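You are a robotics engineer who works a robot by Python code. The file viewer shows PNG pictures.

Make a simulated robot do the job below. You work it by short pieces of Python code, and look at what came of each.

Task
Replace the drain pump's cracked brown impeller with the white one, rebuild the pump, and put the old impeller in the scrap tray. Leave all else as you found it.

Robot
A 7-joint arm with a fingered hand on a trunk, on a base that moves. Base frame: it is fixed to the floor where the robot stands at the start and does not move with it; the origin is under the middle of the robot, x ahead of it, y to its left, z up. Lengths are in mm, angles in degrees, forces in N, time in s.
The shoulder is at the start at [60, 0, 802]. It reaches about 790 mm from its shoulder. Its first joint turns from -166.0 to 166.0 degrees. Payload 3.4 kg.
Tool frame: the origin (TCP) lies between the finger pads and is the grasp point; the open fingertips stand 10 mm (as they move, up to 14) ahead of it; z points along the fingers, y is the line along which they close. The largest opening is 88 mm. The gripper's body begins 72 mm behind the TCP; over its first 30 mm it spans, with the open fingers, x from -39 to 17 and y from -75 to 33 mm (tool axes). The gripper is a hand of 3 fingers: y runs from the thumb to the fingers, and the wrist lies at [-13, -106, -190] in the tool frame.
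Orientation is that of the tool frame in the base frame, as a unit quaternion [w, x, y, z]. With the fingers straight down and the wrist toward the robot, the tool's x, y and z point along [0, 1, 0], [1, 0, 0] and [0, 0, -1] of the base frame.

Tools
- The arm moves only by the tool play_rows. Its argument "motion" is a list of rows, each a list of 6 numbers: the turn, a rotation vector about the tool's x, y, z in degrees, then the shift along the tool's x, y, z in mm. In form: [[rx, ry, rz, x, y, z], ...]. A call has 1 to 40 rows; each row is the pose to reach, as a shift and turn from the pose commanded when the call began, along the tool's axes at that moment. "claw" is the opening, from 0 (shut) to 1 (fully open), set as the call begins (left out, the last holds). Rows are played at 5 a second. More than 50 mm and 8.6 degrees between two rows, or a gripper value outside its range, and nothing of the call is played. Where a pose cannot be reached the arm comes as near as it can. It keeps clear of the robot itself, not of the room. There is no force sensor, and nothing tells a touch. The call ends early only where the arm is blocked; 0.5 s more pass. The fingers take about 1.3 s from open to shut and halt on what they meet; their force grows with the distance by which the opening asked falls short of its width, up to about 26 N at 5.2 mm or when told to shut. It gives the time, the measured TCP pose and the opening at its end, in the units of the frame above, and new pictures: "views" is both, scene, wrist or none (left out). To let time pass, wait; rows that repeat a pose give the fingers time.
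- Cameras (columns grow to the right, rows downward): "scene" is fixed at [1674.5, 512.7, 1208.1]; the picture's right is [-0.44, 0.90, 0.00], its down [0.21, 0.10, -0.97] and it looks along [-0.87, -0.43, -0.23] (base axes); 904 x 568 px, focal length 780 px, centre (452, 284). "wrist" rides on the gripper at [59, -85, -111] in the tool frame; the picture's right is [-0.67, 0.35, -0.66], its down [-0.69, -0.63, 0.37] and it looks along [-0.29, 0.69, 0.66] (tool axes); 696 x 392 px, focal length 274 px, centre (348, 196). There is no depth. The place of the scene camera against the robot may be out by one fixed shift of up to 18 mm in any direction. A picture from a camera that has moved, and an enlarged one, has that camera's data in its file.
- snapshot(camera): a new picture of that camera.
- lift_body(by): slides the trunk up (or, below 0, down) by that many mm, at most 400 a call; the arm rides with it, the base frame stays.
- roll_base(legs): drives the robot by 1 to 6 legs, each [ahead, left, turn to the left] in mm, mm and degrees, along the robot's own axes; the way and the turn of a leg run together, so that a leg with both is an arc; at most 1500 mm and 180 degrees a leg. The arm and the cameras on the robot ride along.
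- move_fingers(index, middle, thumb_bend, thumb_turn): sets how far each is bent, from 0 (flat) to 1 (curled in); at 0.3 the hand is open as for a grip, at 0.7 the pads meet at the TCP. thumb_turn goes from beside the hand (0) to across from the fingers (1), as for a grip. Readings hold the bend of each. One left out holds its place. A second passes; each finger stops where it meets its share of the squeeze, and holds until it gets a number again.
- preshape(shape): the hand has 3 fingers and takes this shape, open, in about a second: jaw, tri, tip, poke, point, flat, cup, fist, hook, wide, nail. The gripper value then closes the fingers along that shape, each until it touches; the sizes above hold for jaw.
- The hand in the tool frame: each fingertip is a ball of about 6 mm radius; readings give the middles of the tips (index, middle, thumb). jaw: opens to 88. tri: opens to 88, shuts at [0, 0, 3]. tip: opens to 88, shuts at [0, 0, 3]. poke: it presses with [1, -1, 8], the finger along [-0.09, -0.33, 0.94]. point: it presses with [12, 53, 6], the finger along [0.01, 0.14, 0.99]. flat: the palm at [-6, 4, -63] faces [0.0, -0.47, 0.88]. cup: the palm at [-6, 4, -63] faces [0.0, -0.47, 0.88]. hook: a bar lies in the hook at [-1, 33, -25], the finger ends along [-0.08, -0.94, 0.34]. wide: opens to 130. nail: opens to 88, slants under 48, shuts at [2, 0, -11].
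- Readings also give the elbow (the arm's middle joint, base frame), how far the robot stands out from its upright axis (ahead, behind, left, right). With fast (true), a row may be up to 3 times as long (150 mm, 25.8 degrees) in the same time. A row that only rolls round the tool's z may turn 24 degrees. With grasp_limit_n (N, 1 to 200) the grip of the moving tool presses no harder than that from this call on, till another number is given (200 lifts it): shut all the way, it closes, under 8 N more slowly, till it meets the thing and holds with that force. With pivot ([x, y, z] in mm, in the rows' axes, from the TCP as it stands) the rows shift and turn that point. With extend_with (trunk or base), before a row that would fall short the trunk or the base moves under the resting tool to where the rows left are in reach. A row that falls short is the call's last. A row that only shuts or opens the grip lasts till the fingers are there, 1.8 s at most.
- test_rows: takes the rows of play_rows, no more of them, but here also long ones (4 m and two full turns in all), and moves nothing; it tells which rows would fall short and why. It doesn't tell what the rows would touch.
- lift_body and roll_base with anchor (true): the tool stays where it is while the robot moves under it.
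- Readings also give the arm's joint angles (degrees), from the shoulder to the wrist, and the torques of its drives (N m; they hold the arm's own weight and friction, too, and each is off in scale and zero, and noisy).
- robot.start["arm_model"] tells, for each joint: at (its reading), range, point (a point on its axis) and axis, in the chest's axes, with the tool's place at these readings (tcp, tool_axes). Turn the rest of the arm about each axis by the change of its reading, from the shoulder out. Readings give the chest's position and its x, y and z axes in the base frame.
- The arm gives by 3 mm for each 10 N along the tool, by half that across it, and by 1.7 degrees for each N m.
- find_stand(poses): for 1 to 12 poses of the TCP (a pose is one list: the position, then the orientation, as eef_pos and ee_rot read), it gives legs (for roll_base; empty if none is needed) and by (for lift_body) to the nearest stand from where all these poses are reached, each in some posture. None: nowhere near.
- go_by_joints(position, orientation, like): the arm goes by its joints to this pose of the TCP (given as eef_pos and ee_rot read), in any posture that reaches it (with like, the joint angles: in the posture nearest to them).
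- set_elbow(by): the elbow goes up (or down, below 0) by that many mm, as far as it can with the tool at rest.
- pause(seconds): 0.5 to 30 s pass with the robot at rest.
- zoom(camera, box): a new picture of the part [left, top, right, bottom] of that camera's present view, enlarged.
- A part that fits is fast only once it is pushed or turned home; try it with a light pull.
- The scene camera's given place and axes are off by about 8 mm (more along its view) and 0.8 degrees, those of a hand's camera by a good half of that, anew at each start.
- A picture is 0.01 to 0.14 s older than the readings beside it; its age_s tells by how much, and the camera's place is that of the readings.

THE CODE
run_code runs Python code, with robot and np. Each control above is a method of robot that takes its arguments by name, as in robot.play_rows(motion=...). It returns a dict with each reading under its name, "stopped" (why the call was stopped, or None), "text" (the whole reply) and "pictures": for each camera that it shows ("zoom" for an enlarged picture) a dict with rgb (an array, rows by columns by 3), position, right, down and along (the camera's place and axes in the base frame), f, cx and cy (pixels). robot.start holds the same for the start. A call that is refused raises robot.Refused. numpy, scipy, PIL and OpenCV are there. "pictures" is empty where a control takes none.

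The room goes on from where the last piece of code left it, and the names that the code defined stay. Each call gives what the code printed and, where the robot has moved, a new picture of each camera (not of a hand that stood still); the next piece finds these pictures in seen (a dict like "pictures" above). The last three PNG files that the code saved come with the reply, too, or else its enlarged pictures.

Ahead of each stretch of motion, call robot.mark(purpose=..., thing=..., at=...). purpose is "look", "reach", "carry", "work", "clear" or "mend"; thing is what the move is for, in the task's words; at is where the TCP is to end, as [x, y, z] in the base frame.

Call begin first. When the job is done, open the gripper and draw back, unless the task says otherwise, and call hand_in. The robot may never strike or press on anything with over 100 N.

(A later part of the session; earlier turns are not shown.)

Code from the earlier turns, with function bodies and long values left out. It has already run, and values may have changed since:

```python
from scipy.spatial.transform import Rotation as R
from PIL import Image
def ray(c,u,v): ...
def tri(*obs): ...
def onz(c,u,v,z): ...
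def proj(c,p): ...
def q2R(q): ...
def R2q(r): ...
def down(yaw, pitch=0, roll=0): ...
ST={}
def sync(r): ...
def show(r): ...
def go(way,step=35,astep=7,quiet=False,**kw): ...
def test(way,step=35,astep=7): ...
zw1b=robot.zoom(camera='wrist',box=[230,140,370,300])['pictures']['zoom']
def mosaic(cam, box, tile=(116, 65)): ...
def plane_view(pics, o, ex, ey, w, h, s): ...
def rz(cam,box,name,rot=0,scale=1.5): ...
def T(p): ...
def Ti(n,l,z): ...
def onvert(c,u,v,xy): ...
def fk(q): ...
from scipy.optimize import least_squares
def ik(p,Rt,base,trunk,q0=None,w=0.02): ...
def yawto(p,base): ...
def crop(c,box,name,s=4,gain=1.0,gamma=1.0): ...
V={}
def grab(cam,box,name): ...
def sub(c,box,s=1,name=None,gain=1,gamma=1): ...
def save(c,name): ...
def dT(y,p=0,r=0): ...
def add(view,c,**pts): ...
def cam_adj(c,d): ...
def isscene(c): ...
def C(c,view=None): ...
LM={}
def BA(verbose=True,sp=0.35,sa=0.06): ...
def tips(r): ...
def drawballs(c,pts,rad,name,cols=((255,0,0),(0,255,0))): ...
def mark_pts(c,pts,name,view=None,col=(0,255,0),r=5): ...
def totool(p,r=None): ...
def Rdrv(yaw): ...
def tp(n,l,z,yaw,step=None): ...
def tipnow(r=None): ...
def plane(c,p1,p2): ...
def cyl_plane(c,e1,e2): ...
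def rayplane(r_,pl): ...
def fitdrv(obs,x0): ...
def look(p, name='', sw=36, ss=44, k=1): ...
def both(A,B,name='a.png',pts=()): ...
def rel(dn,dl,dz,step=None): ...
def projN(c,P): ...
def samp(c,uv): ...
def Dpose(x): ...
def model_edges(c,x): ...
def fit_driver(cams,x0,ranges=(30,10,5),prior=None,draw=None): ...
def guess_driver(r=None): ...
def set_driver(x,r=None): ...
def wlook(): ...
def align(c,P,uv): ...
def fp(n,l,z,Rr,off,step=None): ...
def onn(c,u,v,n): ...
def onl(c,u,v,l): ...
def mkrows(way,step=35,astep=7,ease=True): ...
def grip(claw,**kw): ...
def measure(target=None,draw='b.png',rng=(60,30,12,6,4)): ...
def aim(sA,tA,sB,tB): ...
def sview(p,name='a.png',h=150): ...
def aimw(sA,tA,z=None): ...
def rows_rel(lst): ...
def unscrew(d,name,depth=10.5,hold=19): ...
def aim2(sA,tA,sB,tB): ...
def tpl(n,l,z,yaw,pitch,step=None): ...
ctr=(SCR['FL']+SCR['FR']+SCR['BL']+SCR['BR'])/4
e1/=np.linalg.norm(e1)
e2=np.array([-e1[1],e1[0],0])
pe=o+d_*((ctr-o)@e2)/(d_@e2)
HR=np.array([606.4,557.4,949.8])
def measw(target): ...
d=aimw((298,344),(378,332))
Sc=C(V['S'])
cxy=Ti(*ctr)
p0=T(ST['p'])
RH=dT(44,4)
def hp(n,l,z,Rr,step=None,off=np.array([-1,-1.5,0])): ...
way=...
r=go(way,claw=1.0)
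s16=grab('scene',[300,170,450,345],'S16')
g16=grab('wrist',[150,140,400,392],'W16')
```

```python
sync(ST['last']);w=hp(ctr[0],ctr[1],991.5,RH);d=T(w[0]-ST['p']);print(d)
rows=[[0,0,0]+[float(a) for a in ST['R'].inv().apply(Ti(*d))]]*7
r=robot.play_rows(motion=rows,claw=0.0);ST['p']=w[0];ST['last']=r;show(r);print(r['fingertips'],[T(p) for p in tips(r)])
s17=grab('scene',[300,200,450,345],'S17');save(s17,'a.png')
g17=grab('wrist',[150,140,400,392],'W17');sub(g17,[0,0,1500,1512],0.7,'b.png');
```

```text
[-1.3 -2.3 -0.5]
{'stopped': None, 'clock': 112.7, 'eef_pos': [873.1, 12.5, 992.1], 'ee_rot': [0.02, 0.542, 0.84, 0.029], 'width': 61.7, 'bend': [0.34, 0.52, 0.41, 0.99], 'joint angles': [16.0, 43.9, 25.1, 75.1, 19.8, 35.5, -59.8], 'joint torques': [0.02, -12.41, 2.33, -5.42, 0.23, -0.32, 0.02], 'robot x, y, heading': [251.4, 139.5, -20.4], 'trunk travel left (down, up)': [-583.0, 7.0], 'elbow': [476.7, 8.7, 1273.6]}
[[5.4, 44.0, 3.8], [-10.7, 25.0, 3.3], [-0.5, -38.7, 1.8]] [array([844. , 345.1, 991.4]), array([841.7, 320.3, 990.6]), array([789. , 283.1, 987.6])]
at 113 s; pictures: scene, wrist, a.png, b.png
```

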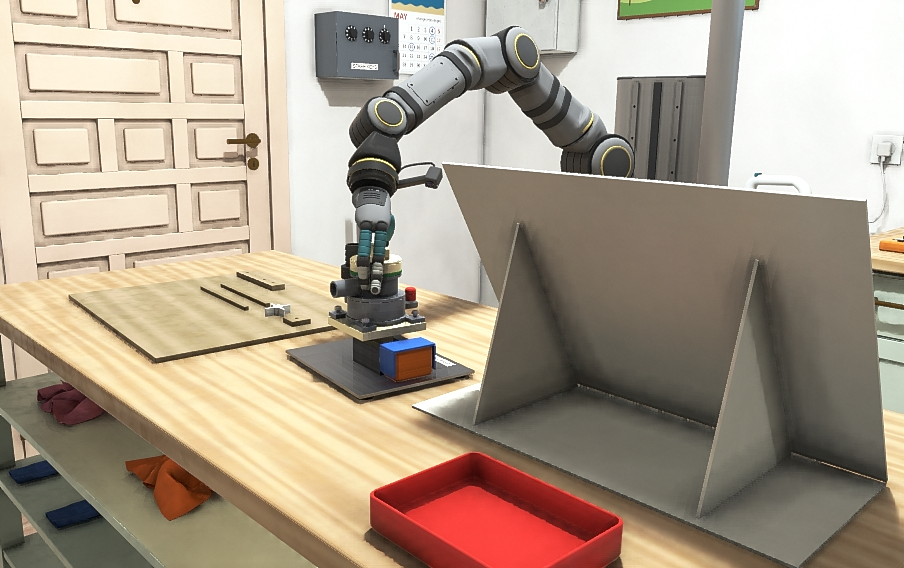

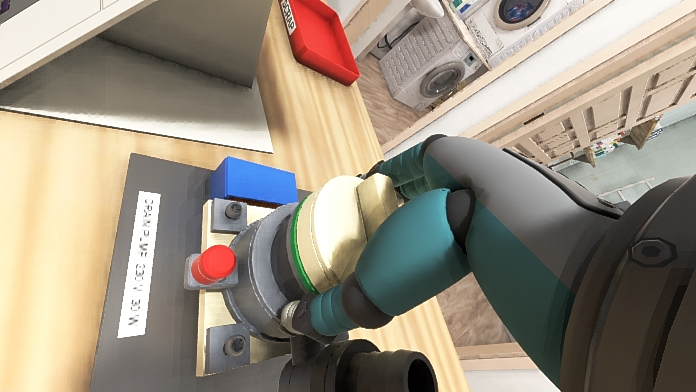

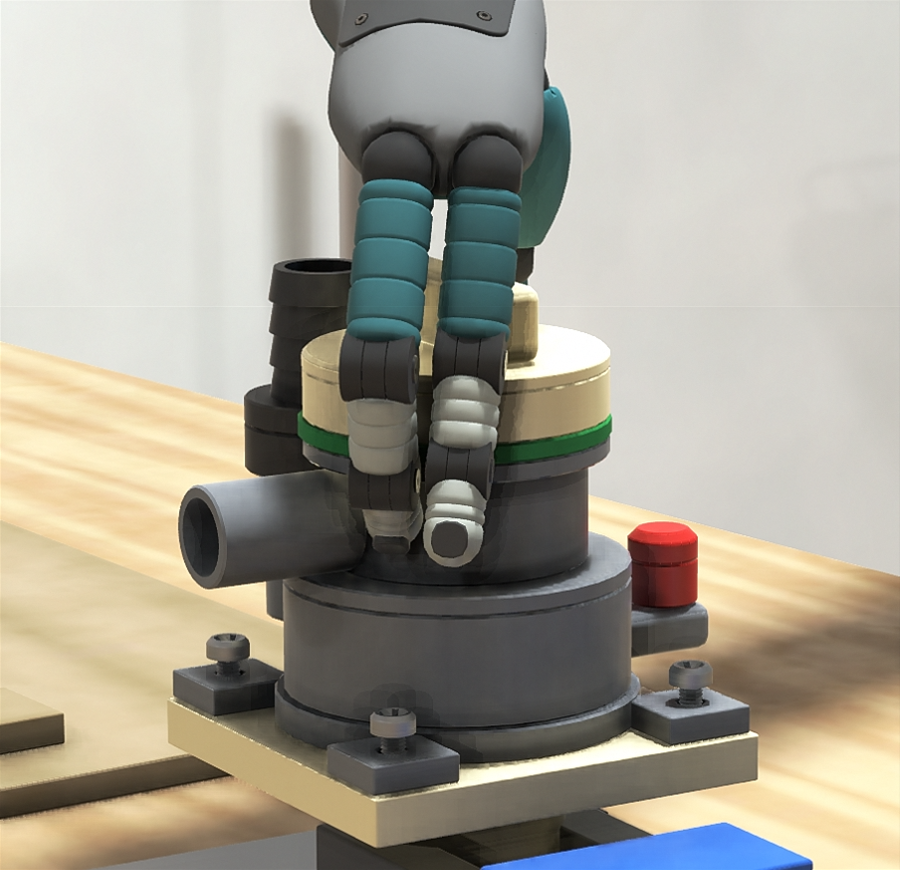

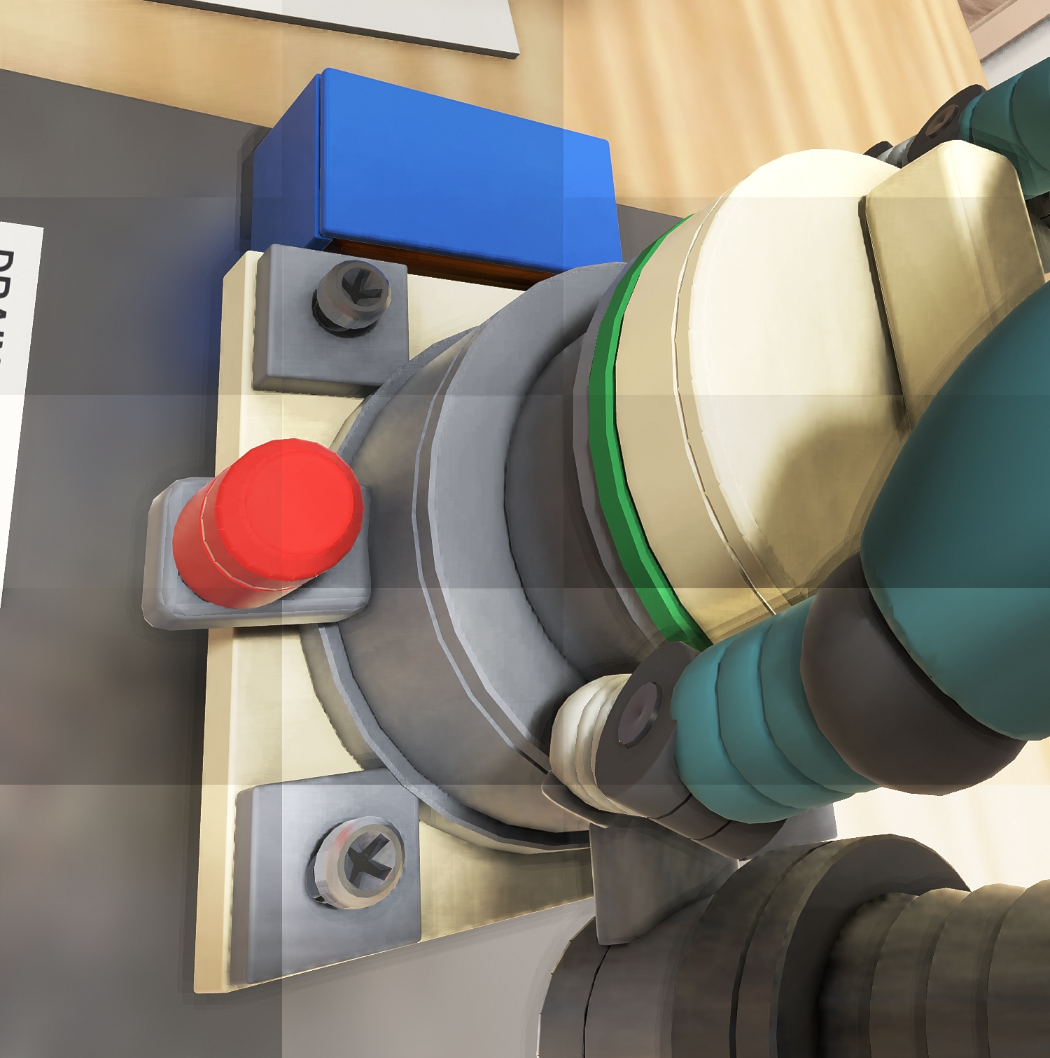

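```python
g=grab('wrist',[340,120,456,240],'tmp');sub(g,[0,0,696,720],1.5,'a.png',gain=1.2,gamma=0.8)
sub(s17,[280,150,620,620],2.5,'b.png',gain=1.1,gamma=.8);
print(T(totool(Ti(*ctr)+27*Ti(*e2)+[0,0,78])),totool(Ti(*ctr)+27*Ti(*e2)+[0,0,78]),totool(Ti(*ctr)-27*Ti(*e2)+[0,0,78]))
```

```text
[  7.9  27.3 -36.4] [ 16.8  22.9 -36.4] [-16.6 -19.4 -39.3]
at 113 s; pictures: a.png, b.png
```

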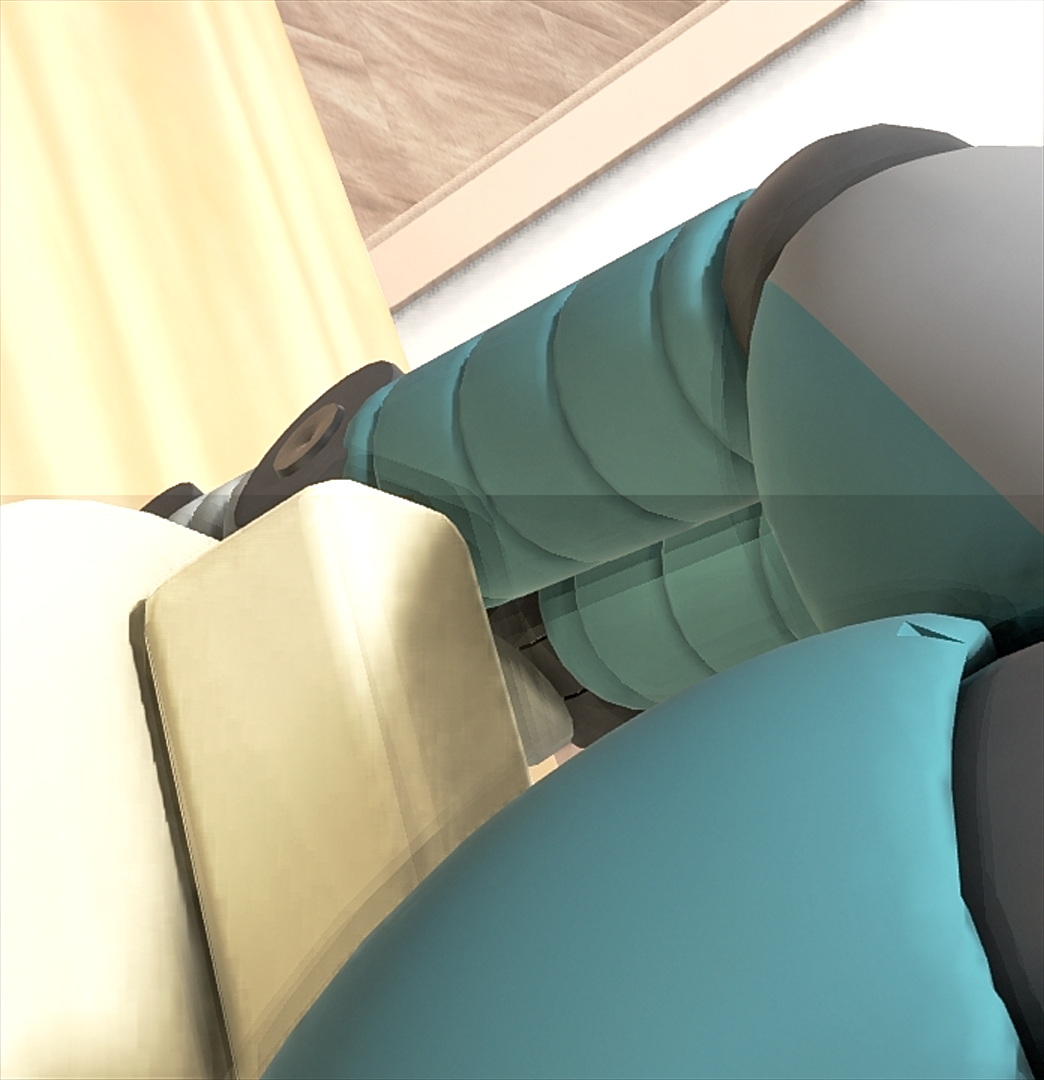

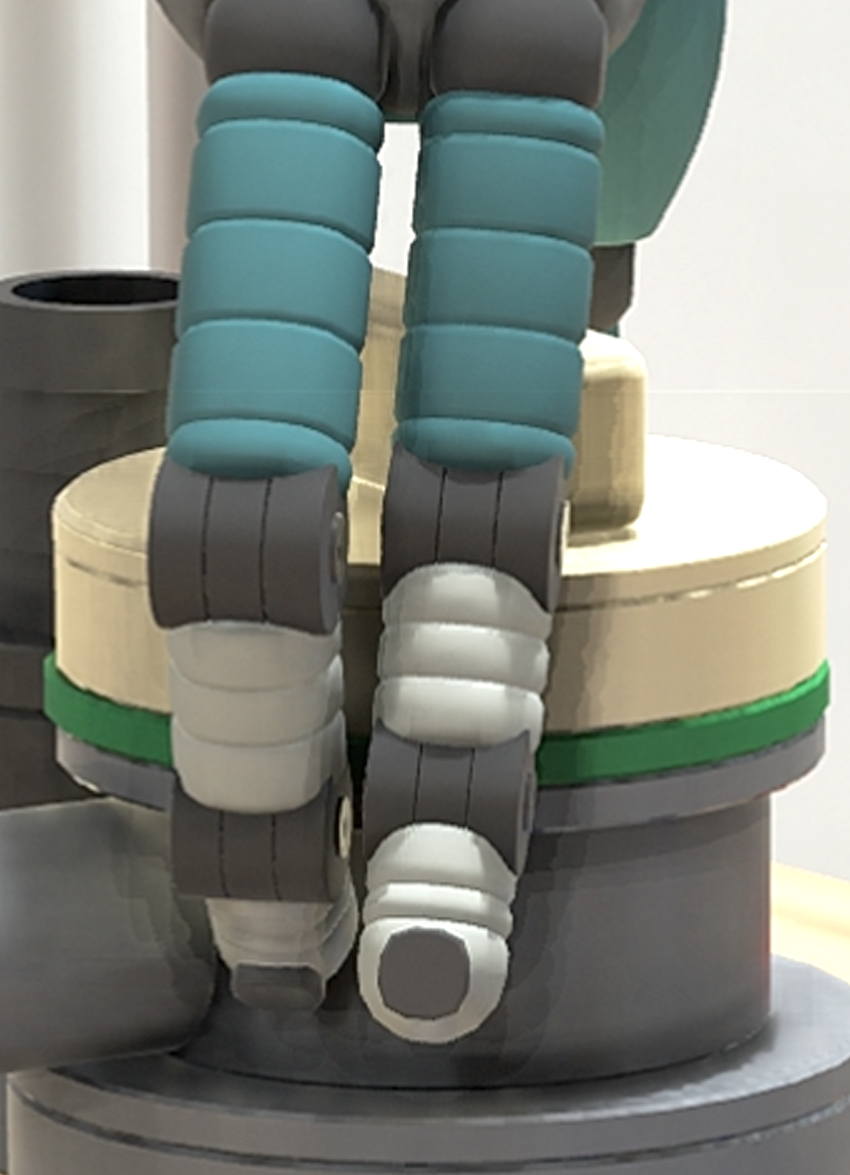

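```python
robot.mark(purpose='work',thing='pump housing',at=[float(x) for x in rel(0,0,6)[0]])
r=rows_rel([(0,0,1.5),(0,0,3.5),(0,0,6)])
s18=grab('scene',[300,235,450,345],'S18');sub(s18,[100,0,850,660],1.6,'a.png');
```

```text
t 113.9 tip [820.8 317.1 815.4] err [-1.4  0.1 -1.7] [-0.55, -13.3, 2.6, -7.47, 0.48, -0.91, 0.1] [[6.4, 29.8, 2.5], [-11.6, 23.9, 3.7], [-0.1, -31.9, 1.5]]
at 115 s; pictures: scene, wrist, a.png
```

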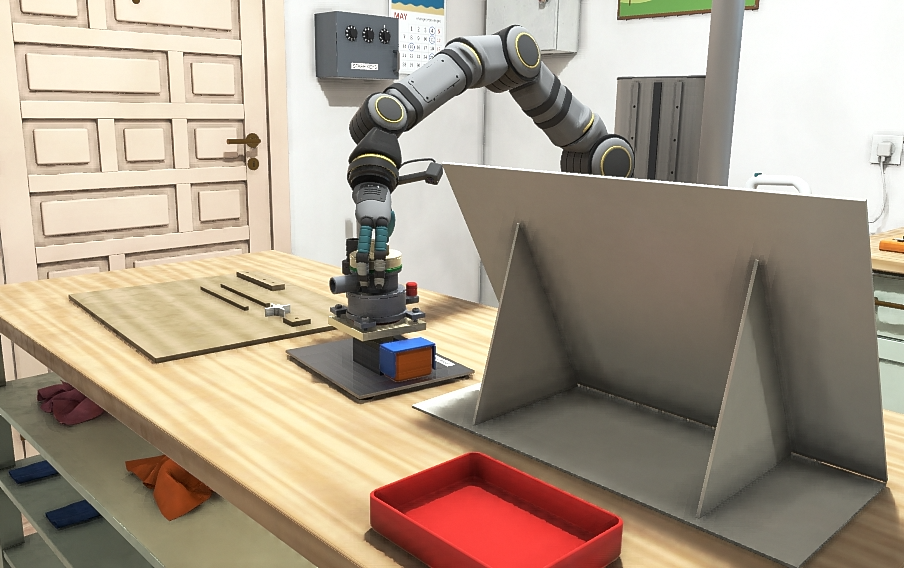

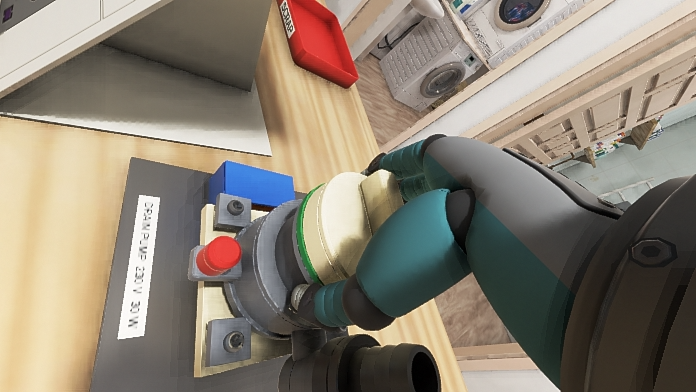

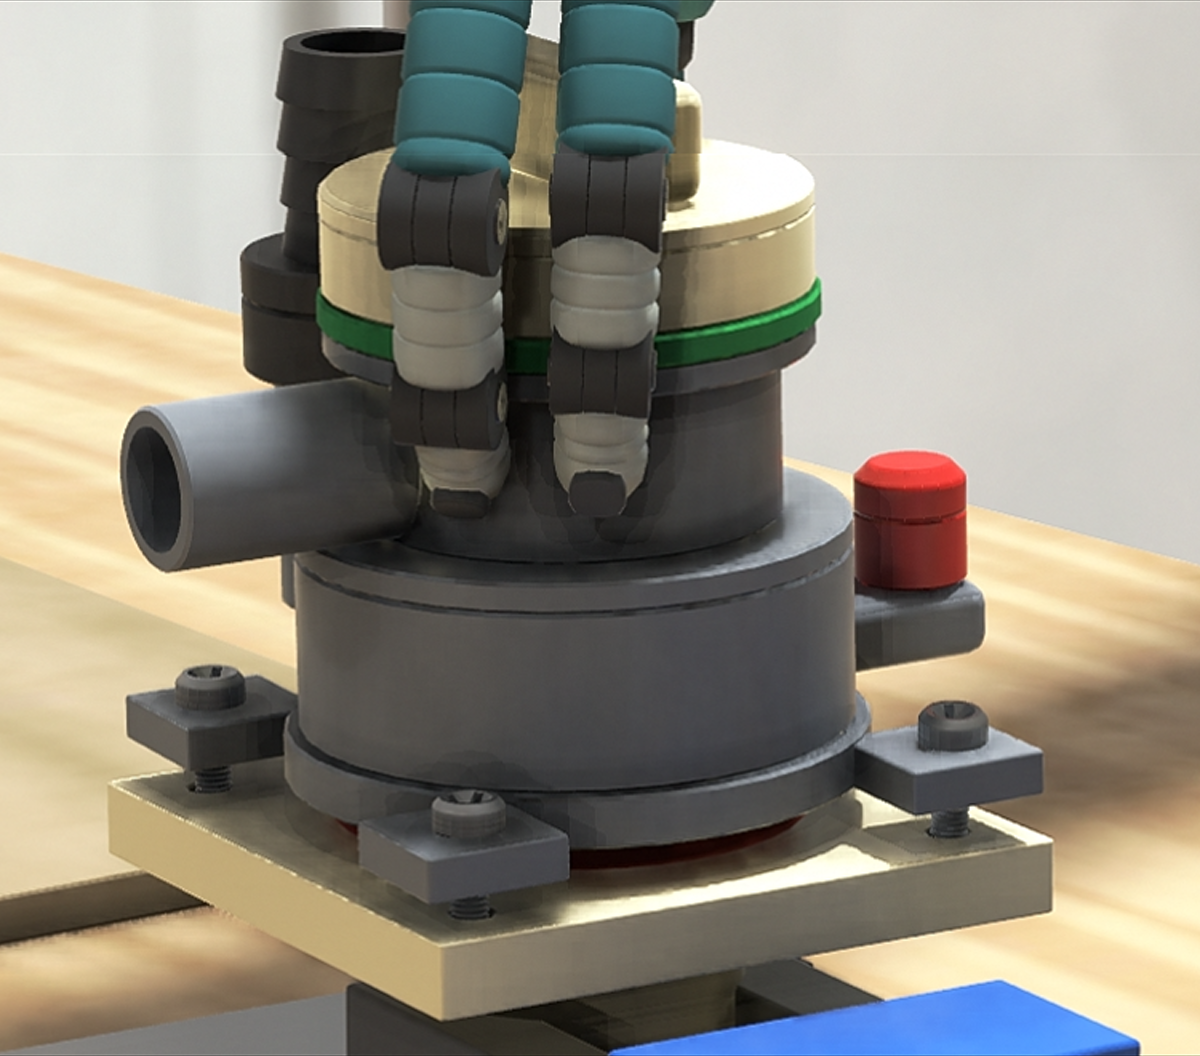

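```python
robot.mark(purpose='carry',thing='pump housing',at=[float(x) for x in rel(0,0,40)[0]])
r=rows_rel([(0,0,2),(0,0,5),(0,0,9),(0,0,15),(0,0,24),(0,0,34),(0,0,40)])
s19=grab('scene',[300,195,450,345],'S19');sub(s19,[100,0,850,900],1.4,'a.png');
g19=grab('wrist',[150,160,400,392],'W19');sub(g19,[0,0,1500,1392],0.8,'b.png');
```

```text
t 117.1 tip [821.3 316.9 857.2] err [-2.1 -0.5  0.1] [0.13, -13.53, 2.68, -6.17, 0.44, -0.38, 0.03] [[5.5, 25.4, 3.6], [-10.5, 23.8, 5.0], [-0.3, -29.2, 1.7]]
at 117 s; pictures: scene, wrist, a.png, b.png
```

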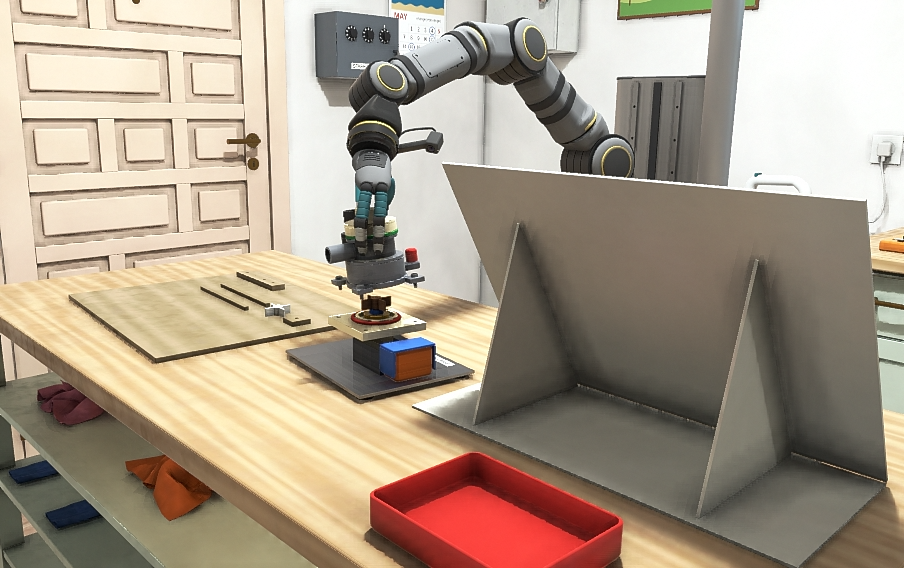

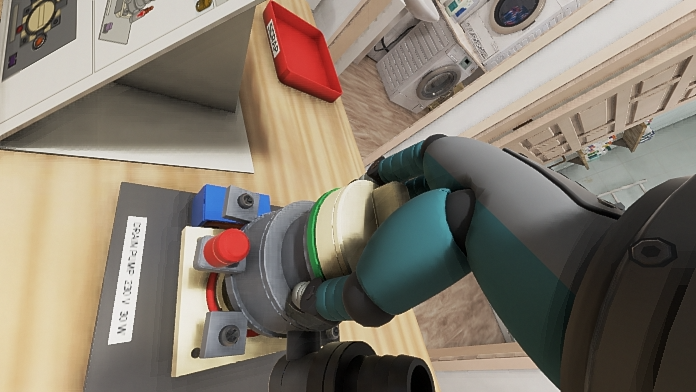

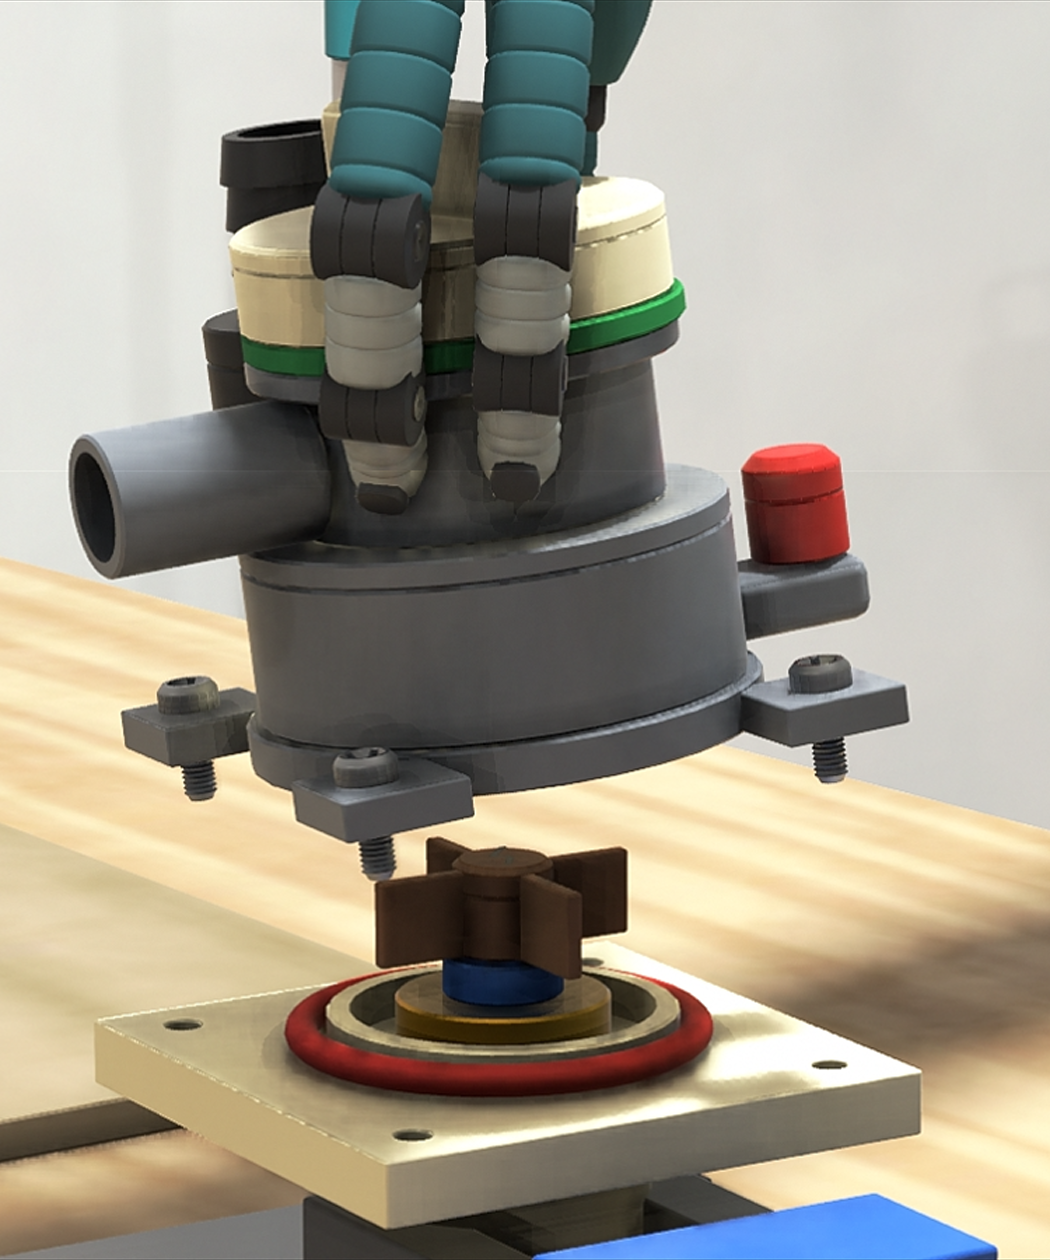

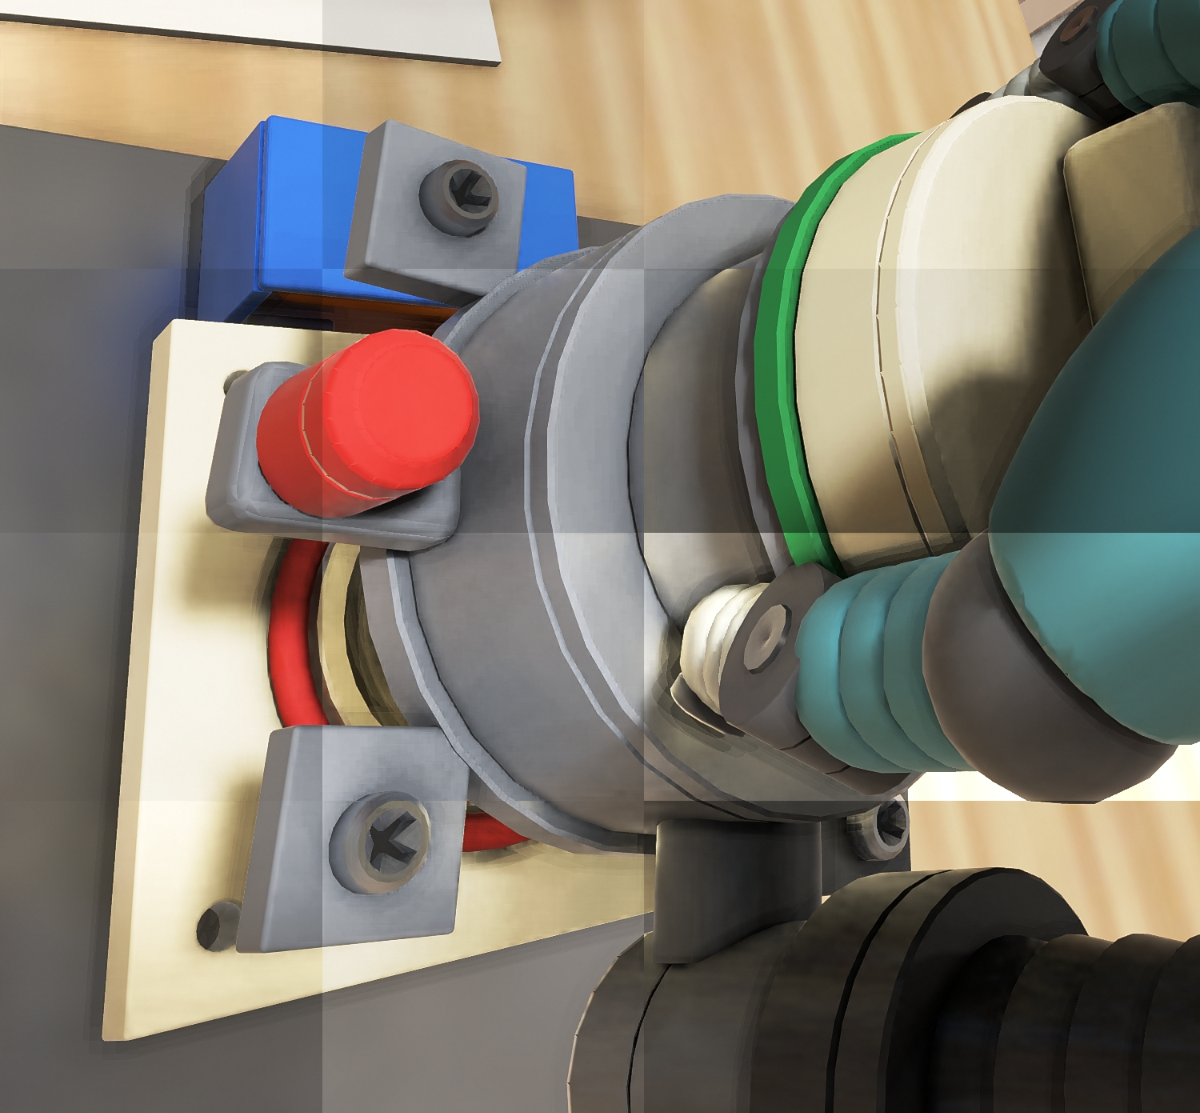

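```python
PZ=941.2;PC=np.array([ctr[0],ctr[1],PZ]);PYAW=np.degrees(np.arctan2(e1[1],e1[0]));print(PC,PYAW)
def toP(p): d=T(p)-PC;return np.array([d@e1,d@e2,d[2]])
def fromP(m): return Ti(*(PC+e1*m[0]+e2*m[1]+np.array([0,0,m[2]])))
print('redcap',toP(LM['redcap']),'hose',toP(LM['hose']),'cFL',toP(LM['cFL']))
for uv in [(1411,525),(1037,592),(991,567),(1122,574),(834,493),(874,510),(1331,538)]: print(uv,toP(onz(C(V['S']),*uv,947.4)))
def fitpose(obs,x0):
    def f(x):
        o,Rr=Dpose(x);return np.concatenate([proj(c,o+Rr.apply(m))-np.array(uv) for c,m,uv in obs])
    s_=least_squares(f,x0,loss='soft_l1',f_scale=3);x=s_.x
    print('pose',T(x[:3]),'lean',np.degrees(T(Dpose(x)[1].apply([0,0,1]))[:2]),'yaw %.1f'%x[5],'res',np.round(s_.fun))
    return x
a=C(sub(s19,[100,0,850,900],1.4));b=C(sub(g19,[0,0,1500,1392],0.8));LH=6.2;RC=toP(LM['redcap']);NZ=toP(Ti(*pe))
ob=[(a,[-44,44,LH],(907,686)),(a,[-26,44,LH],(788,713)),(a,[44,44,LH],(346,807)),(a,[26,44,LH],(471,778)),(a,[44,26,LH],(294,786)),(a,[44,-44,LH],(122,711)),(a,[44,-26,LH],(167,729)),(a,RC,(790,456)),(a,NZ,(98,505)),
(b,[-44,44,LH],(388,121)),(b,[-44,26,LH],(362,262)),(b,[-26,44,LH],(526,166)),(b,[-44,-26,LH],(290,728)),(b,[-44,-44,LH],(258,948)),(b,[-26,-44,LH],(454,932)),(b,RC,(400,405))]
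xh=fitpose(ob,np.r_[Ti(*PC)+[0,0,46],0,0,PYAW])
def held(x,r=None):
    r=r or ST['last'];o,Rr=Dpose(x);return totool(o,r),q2R(r['ee_rot']).inv()*Rr
HH=held(xh);print(HH[0],np.degrees((HH[1]*(dT(0).inv()*R.from_euler('z',-20-51.7,degrees=True)).inv()).as_rotvec()))
def op(H,n,l,z,yaw,step=None):
    Rr=R.from_euler('z',yaw-20,degrees=True)*H[1].inv();w=(Ti(n,l,z)-Rr.apply(H[0]),Rr);return w+(step,) if step else w
print('holes',[toP(onz(a,*uv,PZ)) for uv in [(183,1025),(412,1135),(829,1065)]],toP(onz(b,220,924,PZ)))
print('imp top',onvert(a,502,862,Ti(*PC)),'vanes',[toP(onz(a,*uv,968)) for uv in [(378,882),(578,893),(626,849),(435,838)]])
```

```text
[815.4 309.9 941.2] -7.508597584564334
redcap [-50.4   0.7  34.1] hose [ -0.7 -58.3  86.8] cFL [-44.9  44.8   0.1]
(1411, 525) [-45.3  41.6   6.2]
(1037, 592) [44.1 43.7  6.2]
(991, 567) [43.  23.3  6.2]
(1122, 574) [23.7 41.5  6.2]
(834, 493) [ 43.1 -44.    6.2]
(874, 510) [ 42.4 -27.4   6.2]
(1331, 538) [-25.9  41.2   6.2]
pose [816.2 311.7 988.7] lean [ 4.6 -4.1] yaw -13.1 res [ -3.   2.   6.  -2.  -2.  -1.  -8.   3.  -1.  -0. -14.   1. -13.   1.
  -4.   0.  -8.  -4. -13. -10.  -6. -14. -18. -11.  -1.  11.   2.   4.
 -11.  -2.   1. -14.]
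[-1.3 -1.5 49. ] [5.1 6.  5.8]
holes [array([ 33.4, -37.3,   0. ]), array([33.8, 32.3,  0. ]), array([-36.5,  33.1,   0. ])] [-33.5 -35.2   0. ]
imp top (array([872.1,  12.4, 969.9]), np.float64(0.1256898786900271)) vanes [array([17.6, -5.6, 26.8]), array([-3.9, 15.4, 26.8]), array([-24. ,  -3.9,  26.8]), array([ -3.2, -25. ,  26.8])]
at 117 s; pictures: none, as the robot has not moved
```

```python
sync(ST['last']);RAIL=np.array([794.2,-80,893.]);RY=-48.5
way=[(ST['p']+Ti(-2,-15,10),ST['R'],15),op(HH,808,230,1000,-19),op(HH,800,90,975,-34),op(HH,795,-45,935,-46),op(HH,RAIL[0],RAIL[1]+1,915,RY,25),op(HH,RAIL[0],RAIL[1],906,RY,10)]
test(way)
robot.mark(purpose='carry',thing='pump housing to the rails on the mat',at=[float(x) for x in way[-1][0]])
r=go(way);print(r['fingertips'])
s20=grab('scene',[160,200,310,330],'S20');sub(s20,[0,0,900,780],1.4,'a.png');
g20=grab('wrist',[130,130,400,392],'W20');sub(g20,[0,0,1620,1572],0.8,'b.png');
```

```text
15 every row is in reach
fingertips at the last pose, as now bent (base frame): [[746.0, -340.0, 953.0], [739.0, -358.0, 953.0], [691.0, -336.0, 950.0]]
{'stopped': None, 'clock': 120.7, 'eef_pos': [718.3, -341.4, 955.1], 'ee_rot': [0.066, 0.769, 0.636, -0.015], 'width': 34.0, 'bend': [0.52, 0.53, 0.55, 1.0], 'joint angles': [44.5, 53.2, 16.0, 63.9, 25.0, 33.1, -67.4], 'joint torques': [-0.12, -14.51, 2.0, -6.77, 0.28, -0.34, 0.07], 'robot x, y, heading': [251.4, 139.5, -20.4], 'trunk travel left (down, up)': [-583.0, 7.0], 'elbow': [413.4, -81.9, 1239.2]}
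err [ 0.7 -1.6  0.6] [0.1 0.  0.1]
[[5.3, 24.1, 3.0], [-10.5, 23.8, 5.0], [-0.4, -29.9, 1.8]]
at 121 s; pictures: scene, wrist, a.png, b.png
```

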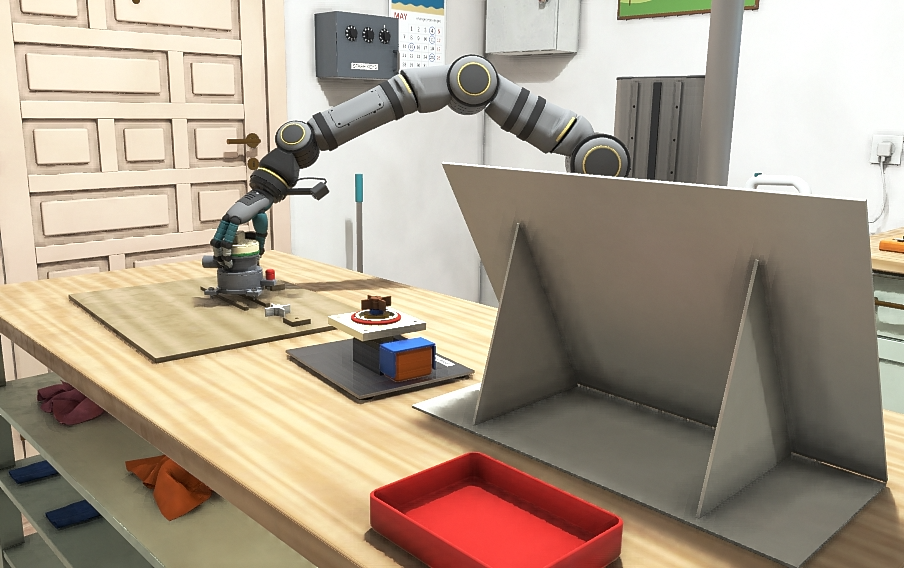

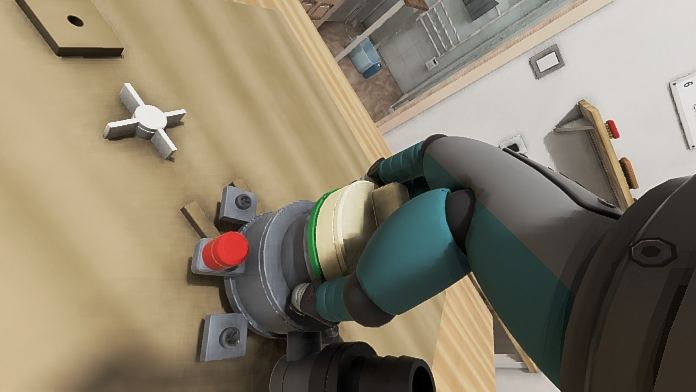

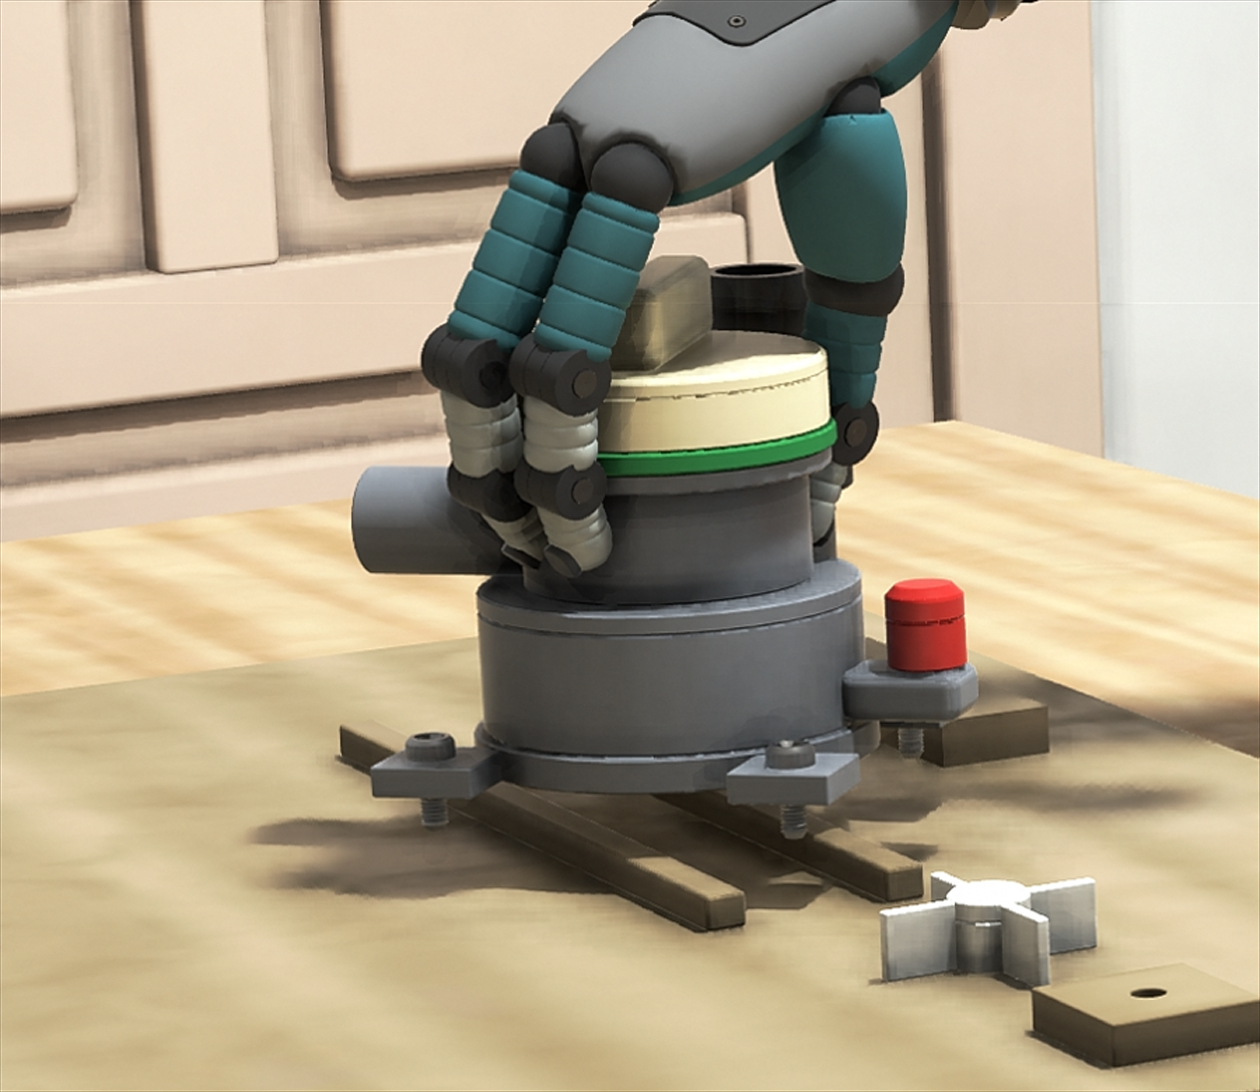

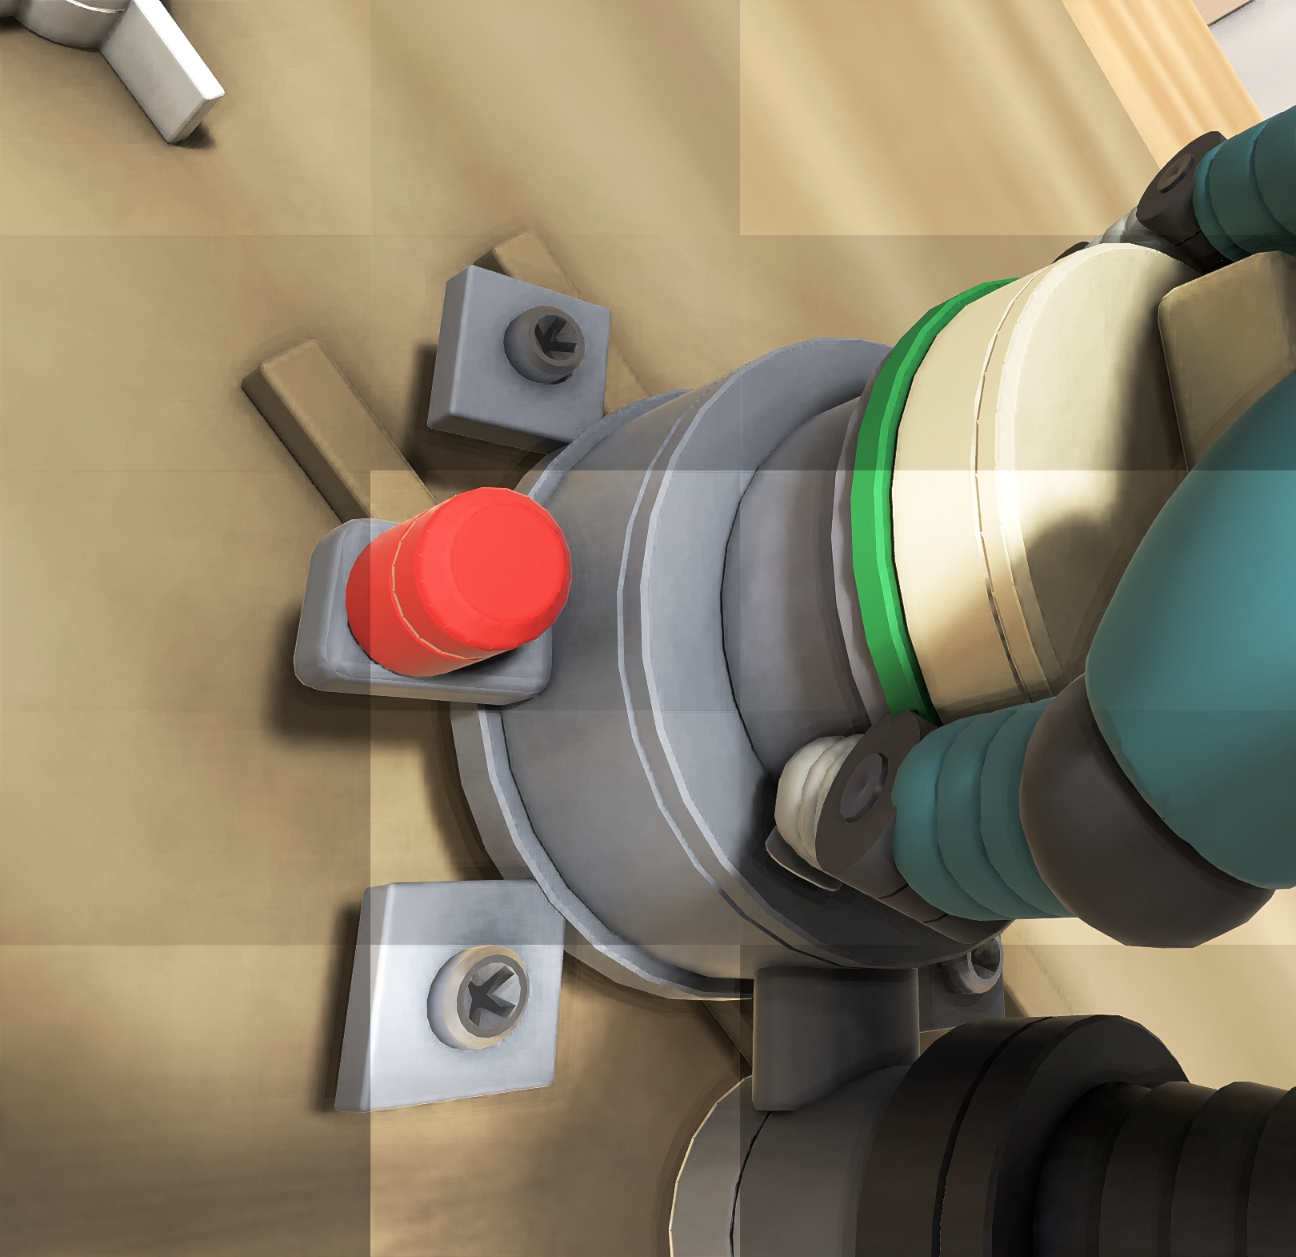

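```python
g20b=grab('wrist',[10,0,242,170],'W20b');save(g20b,'b.png')
r=go([rel(0,0,-8,5),rel(0,0,-14,3)]);
robot.mark(purpose='clear',thing='pump housing',at=[float(x) for x in ST['p']])
PARK=(ST['p'].copy(),ST['R'])
r=grip(1.0)
s21=grab('scene',[160,200,310,330],'S21');sub(s21,[0,0,900,780],1.4,'a.png');
```

```text
{'stopped': None, 'clock': 122.2, 'eef_pos': [718.6, -340.4, 943.8], 'ee_rot': [0.067, 0.769, 0.636, -0.014], 'width': 32.9, 'bend': [0.52, 0.53, 0.55, 1.0], 'joint angles': [44.8, 54.7, 16.5, 63.9, 25.2, 31.9, -68.5], 'joint torques': [-0.72, -11.9, 1.35, -5.12, 0.01, -0.2, 0.08], 'robot x, y, heading': [251.4, 139.5, -20.4], 'trunk travel left (down, up)': [-583.0, 7.0], 'elbow': [414.7, -85.8, 1235.8]}
err [ 1.  -0.6  3.3] [ 0.1 -0.1  0.1]
grip 80.9 [0.3, 0.3, 0.35, 0.97] [[5.4, 49.7, 2.0], [-9.8, 50.3, 3.1], [0.0, -50.4, 1.3]] None
at 129 s; pictures: scene, wrist, b.png, a.png
```

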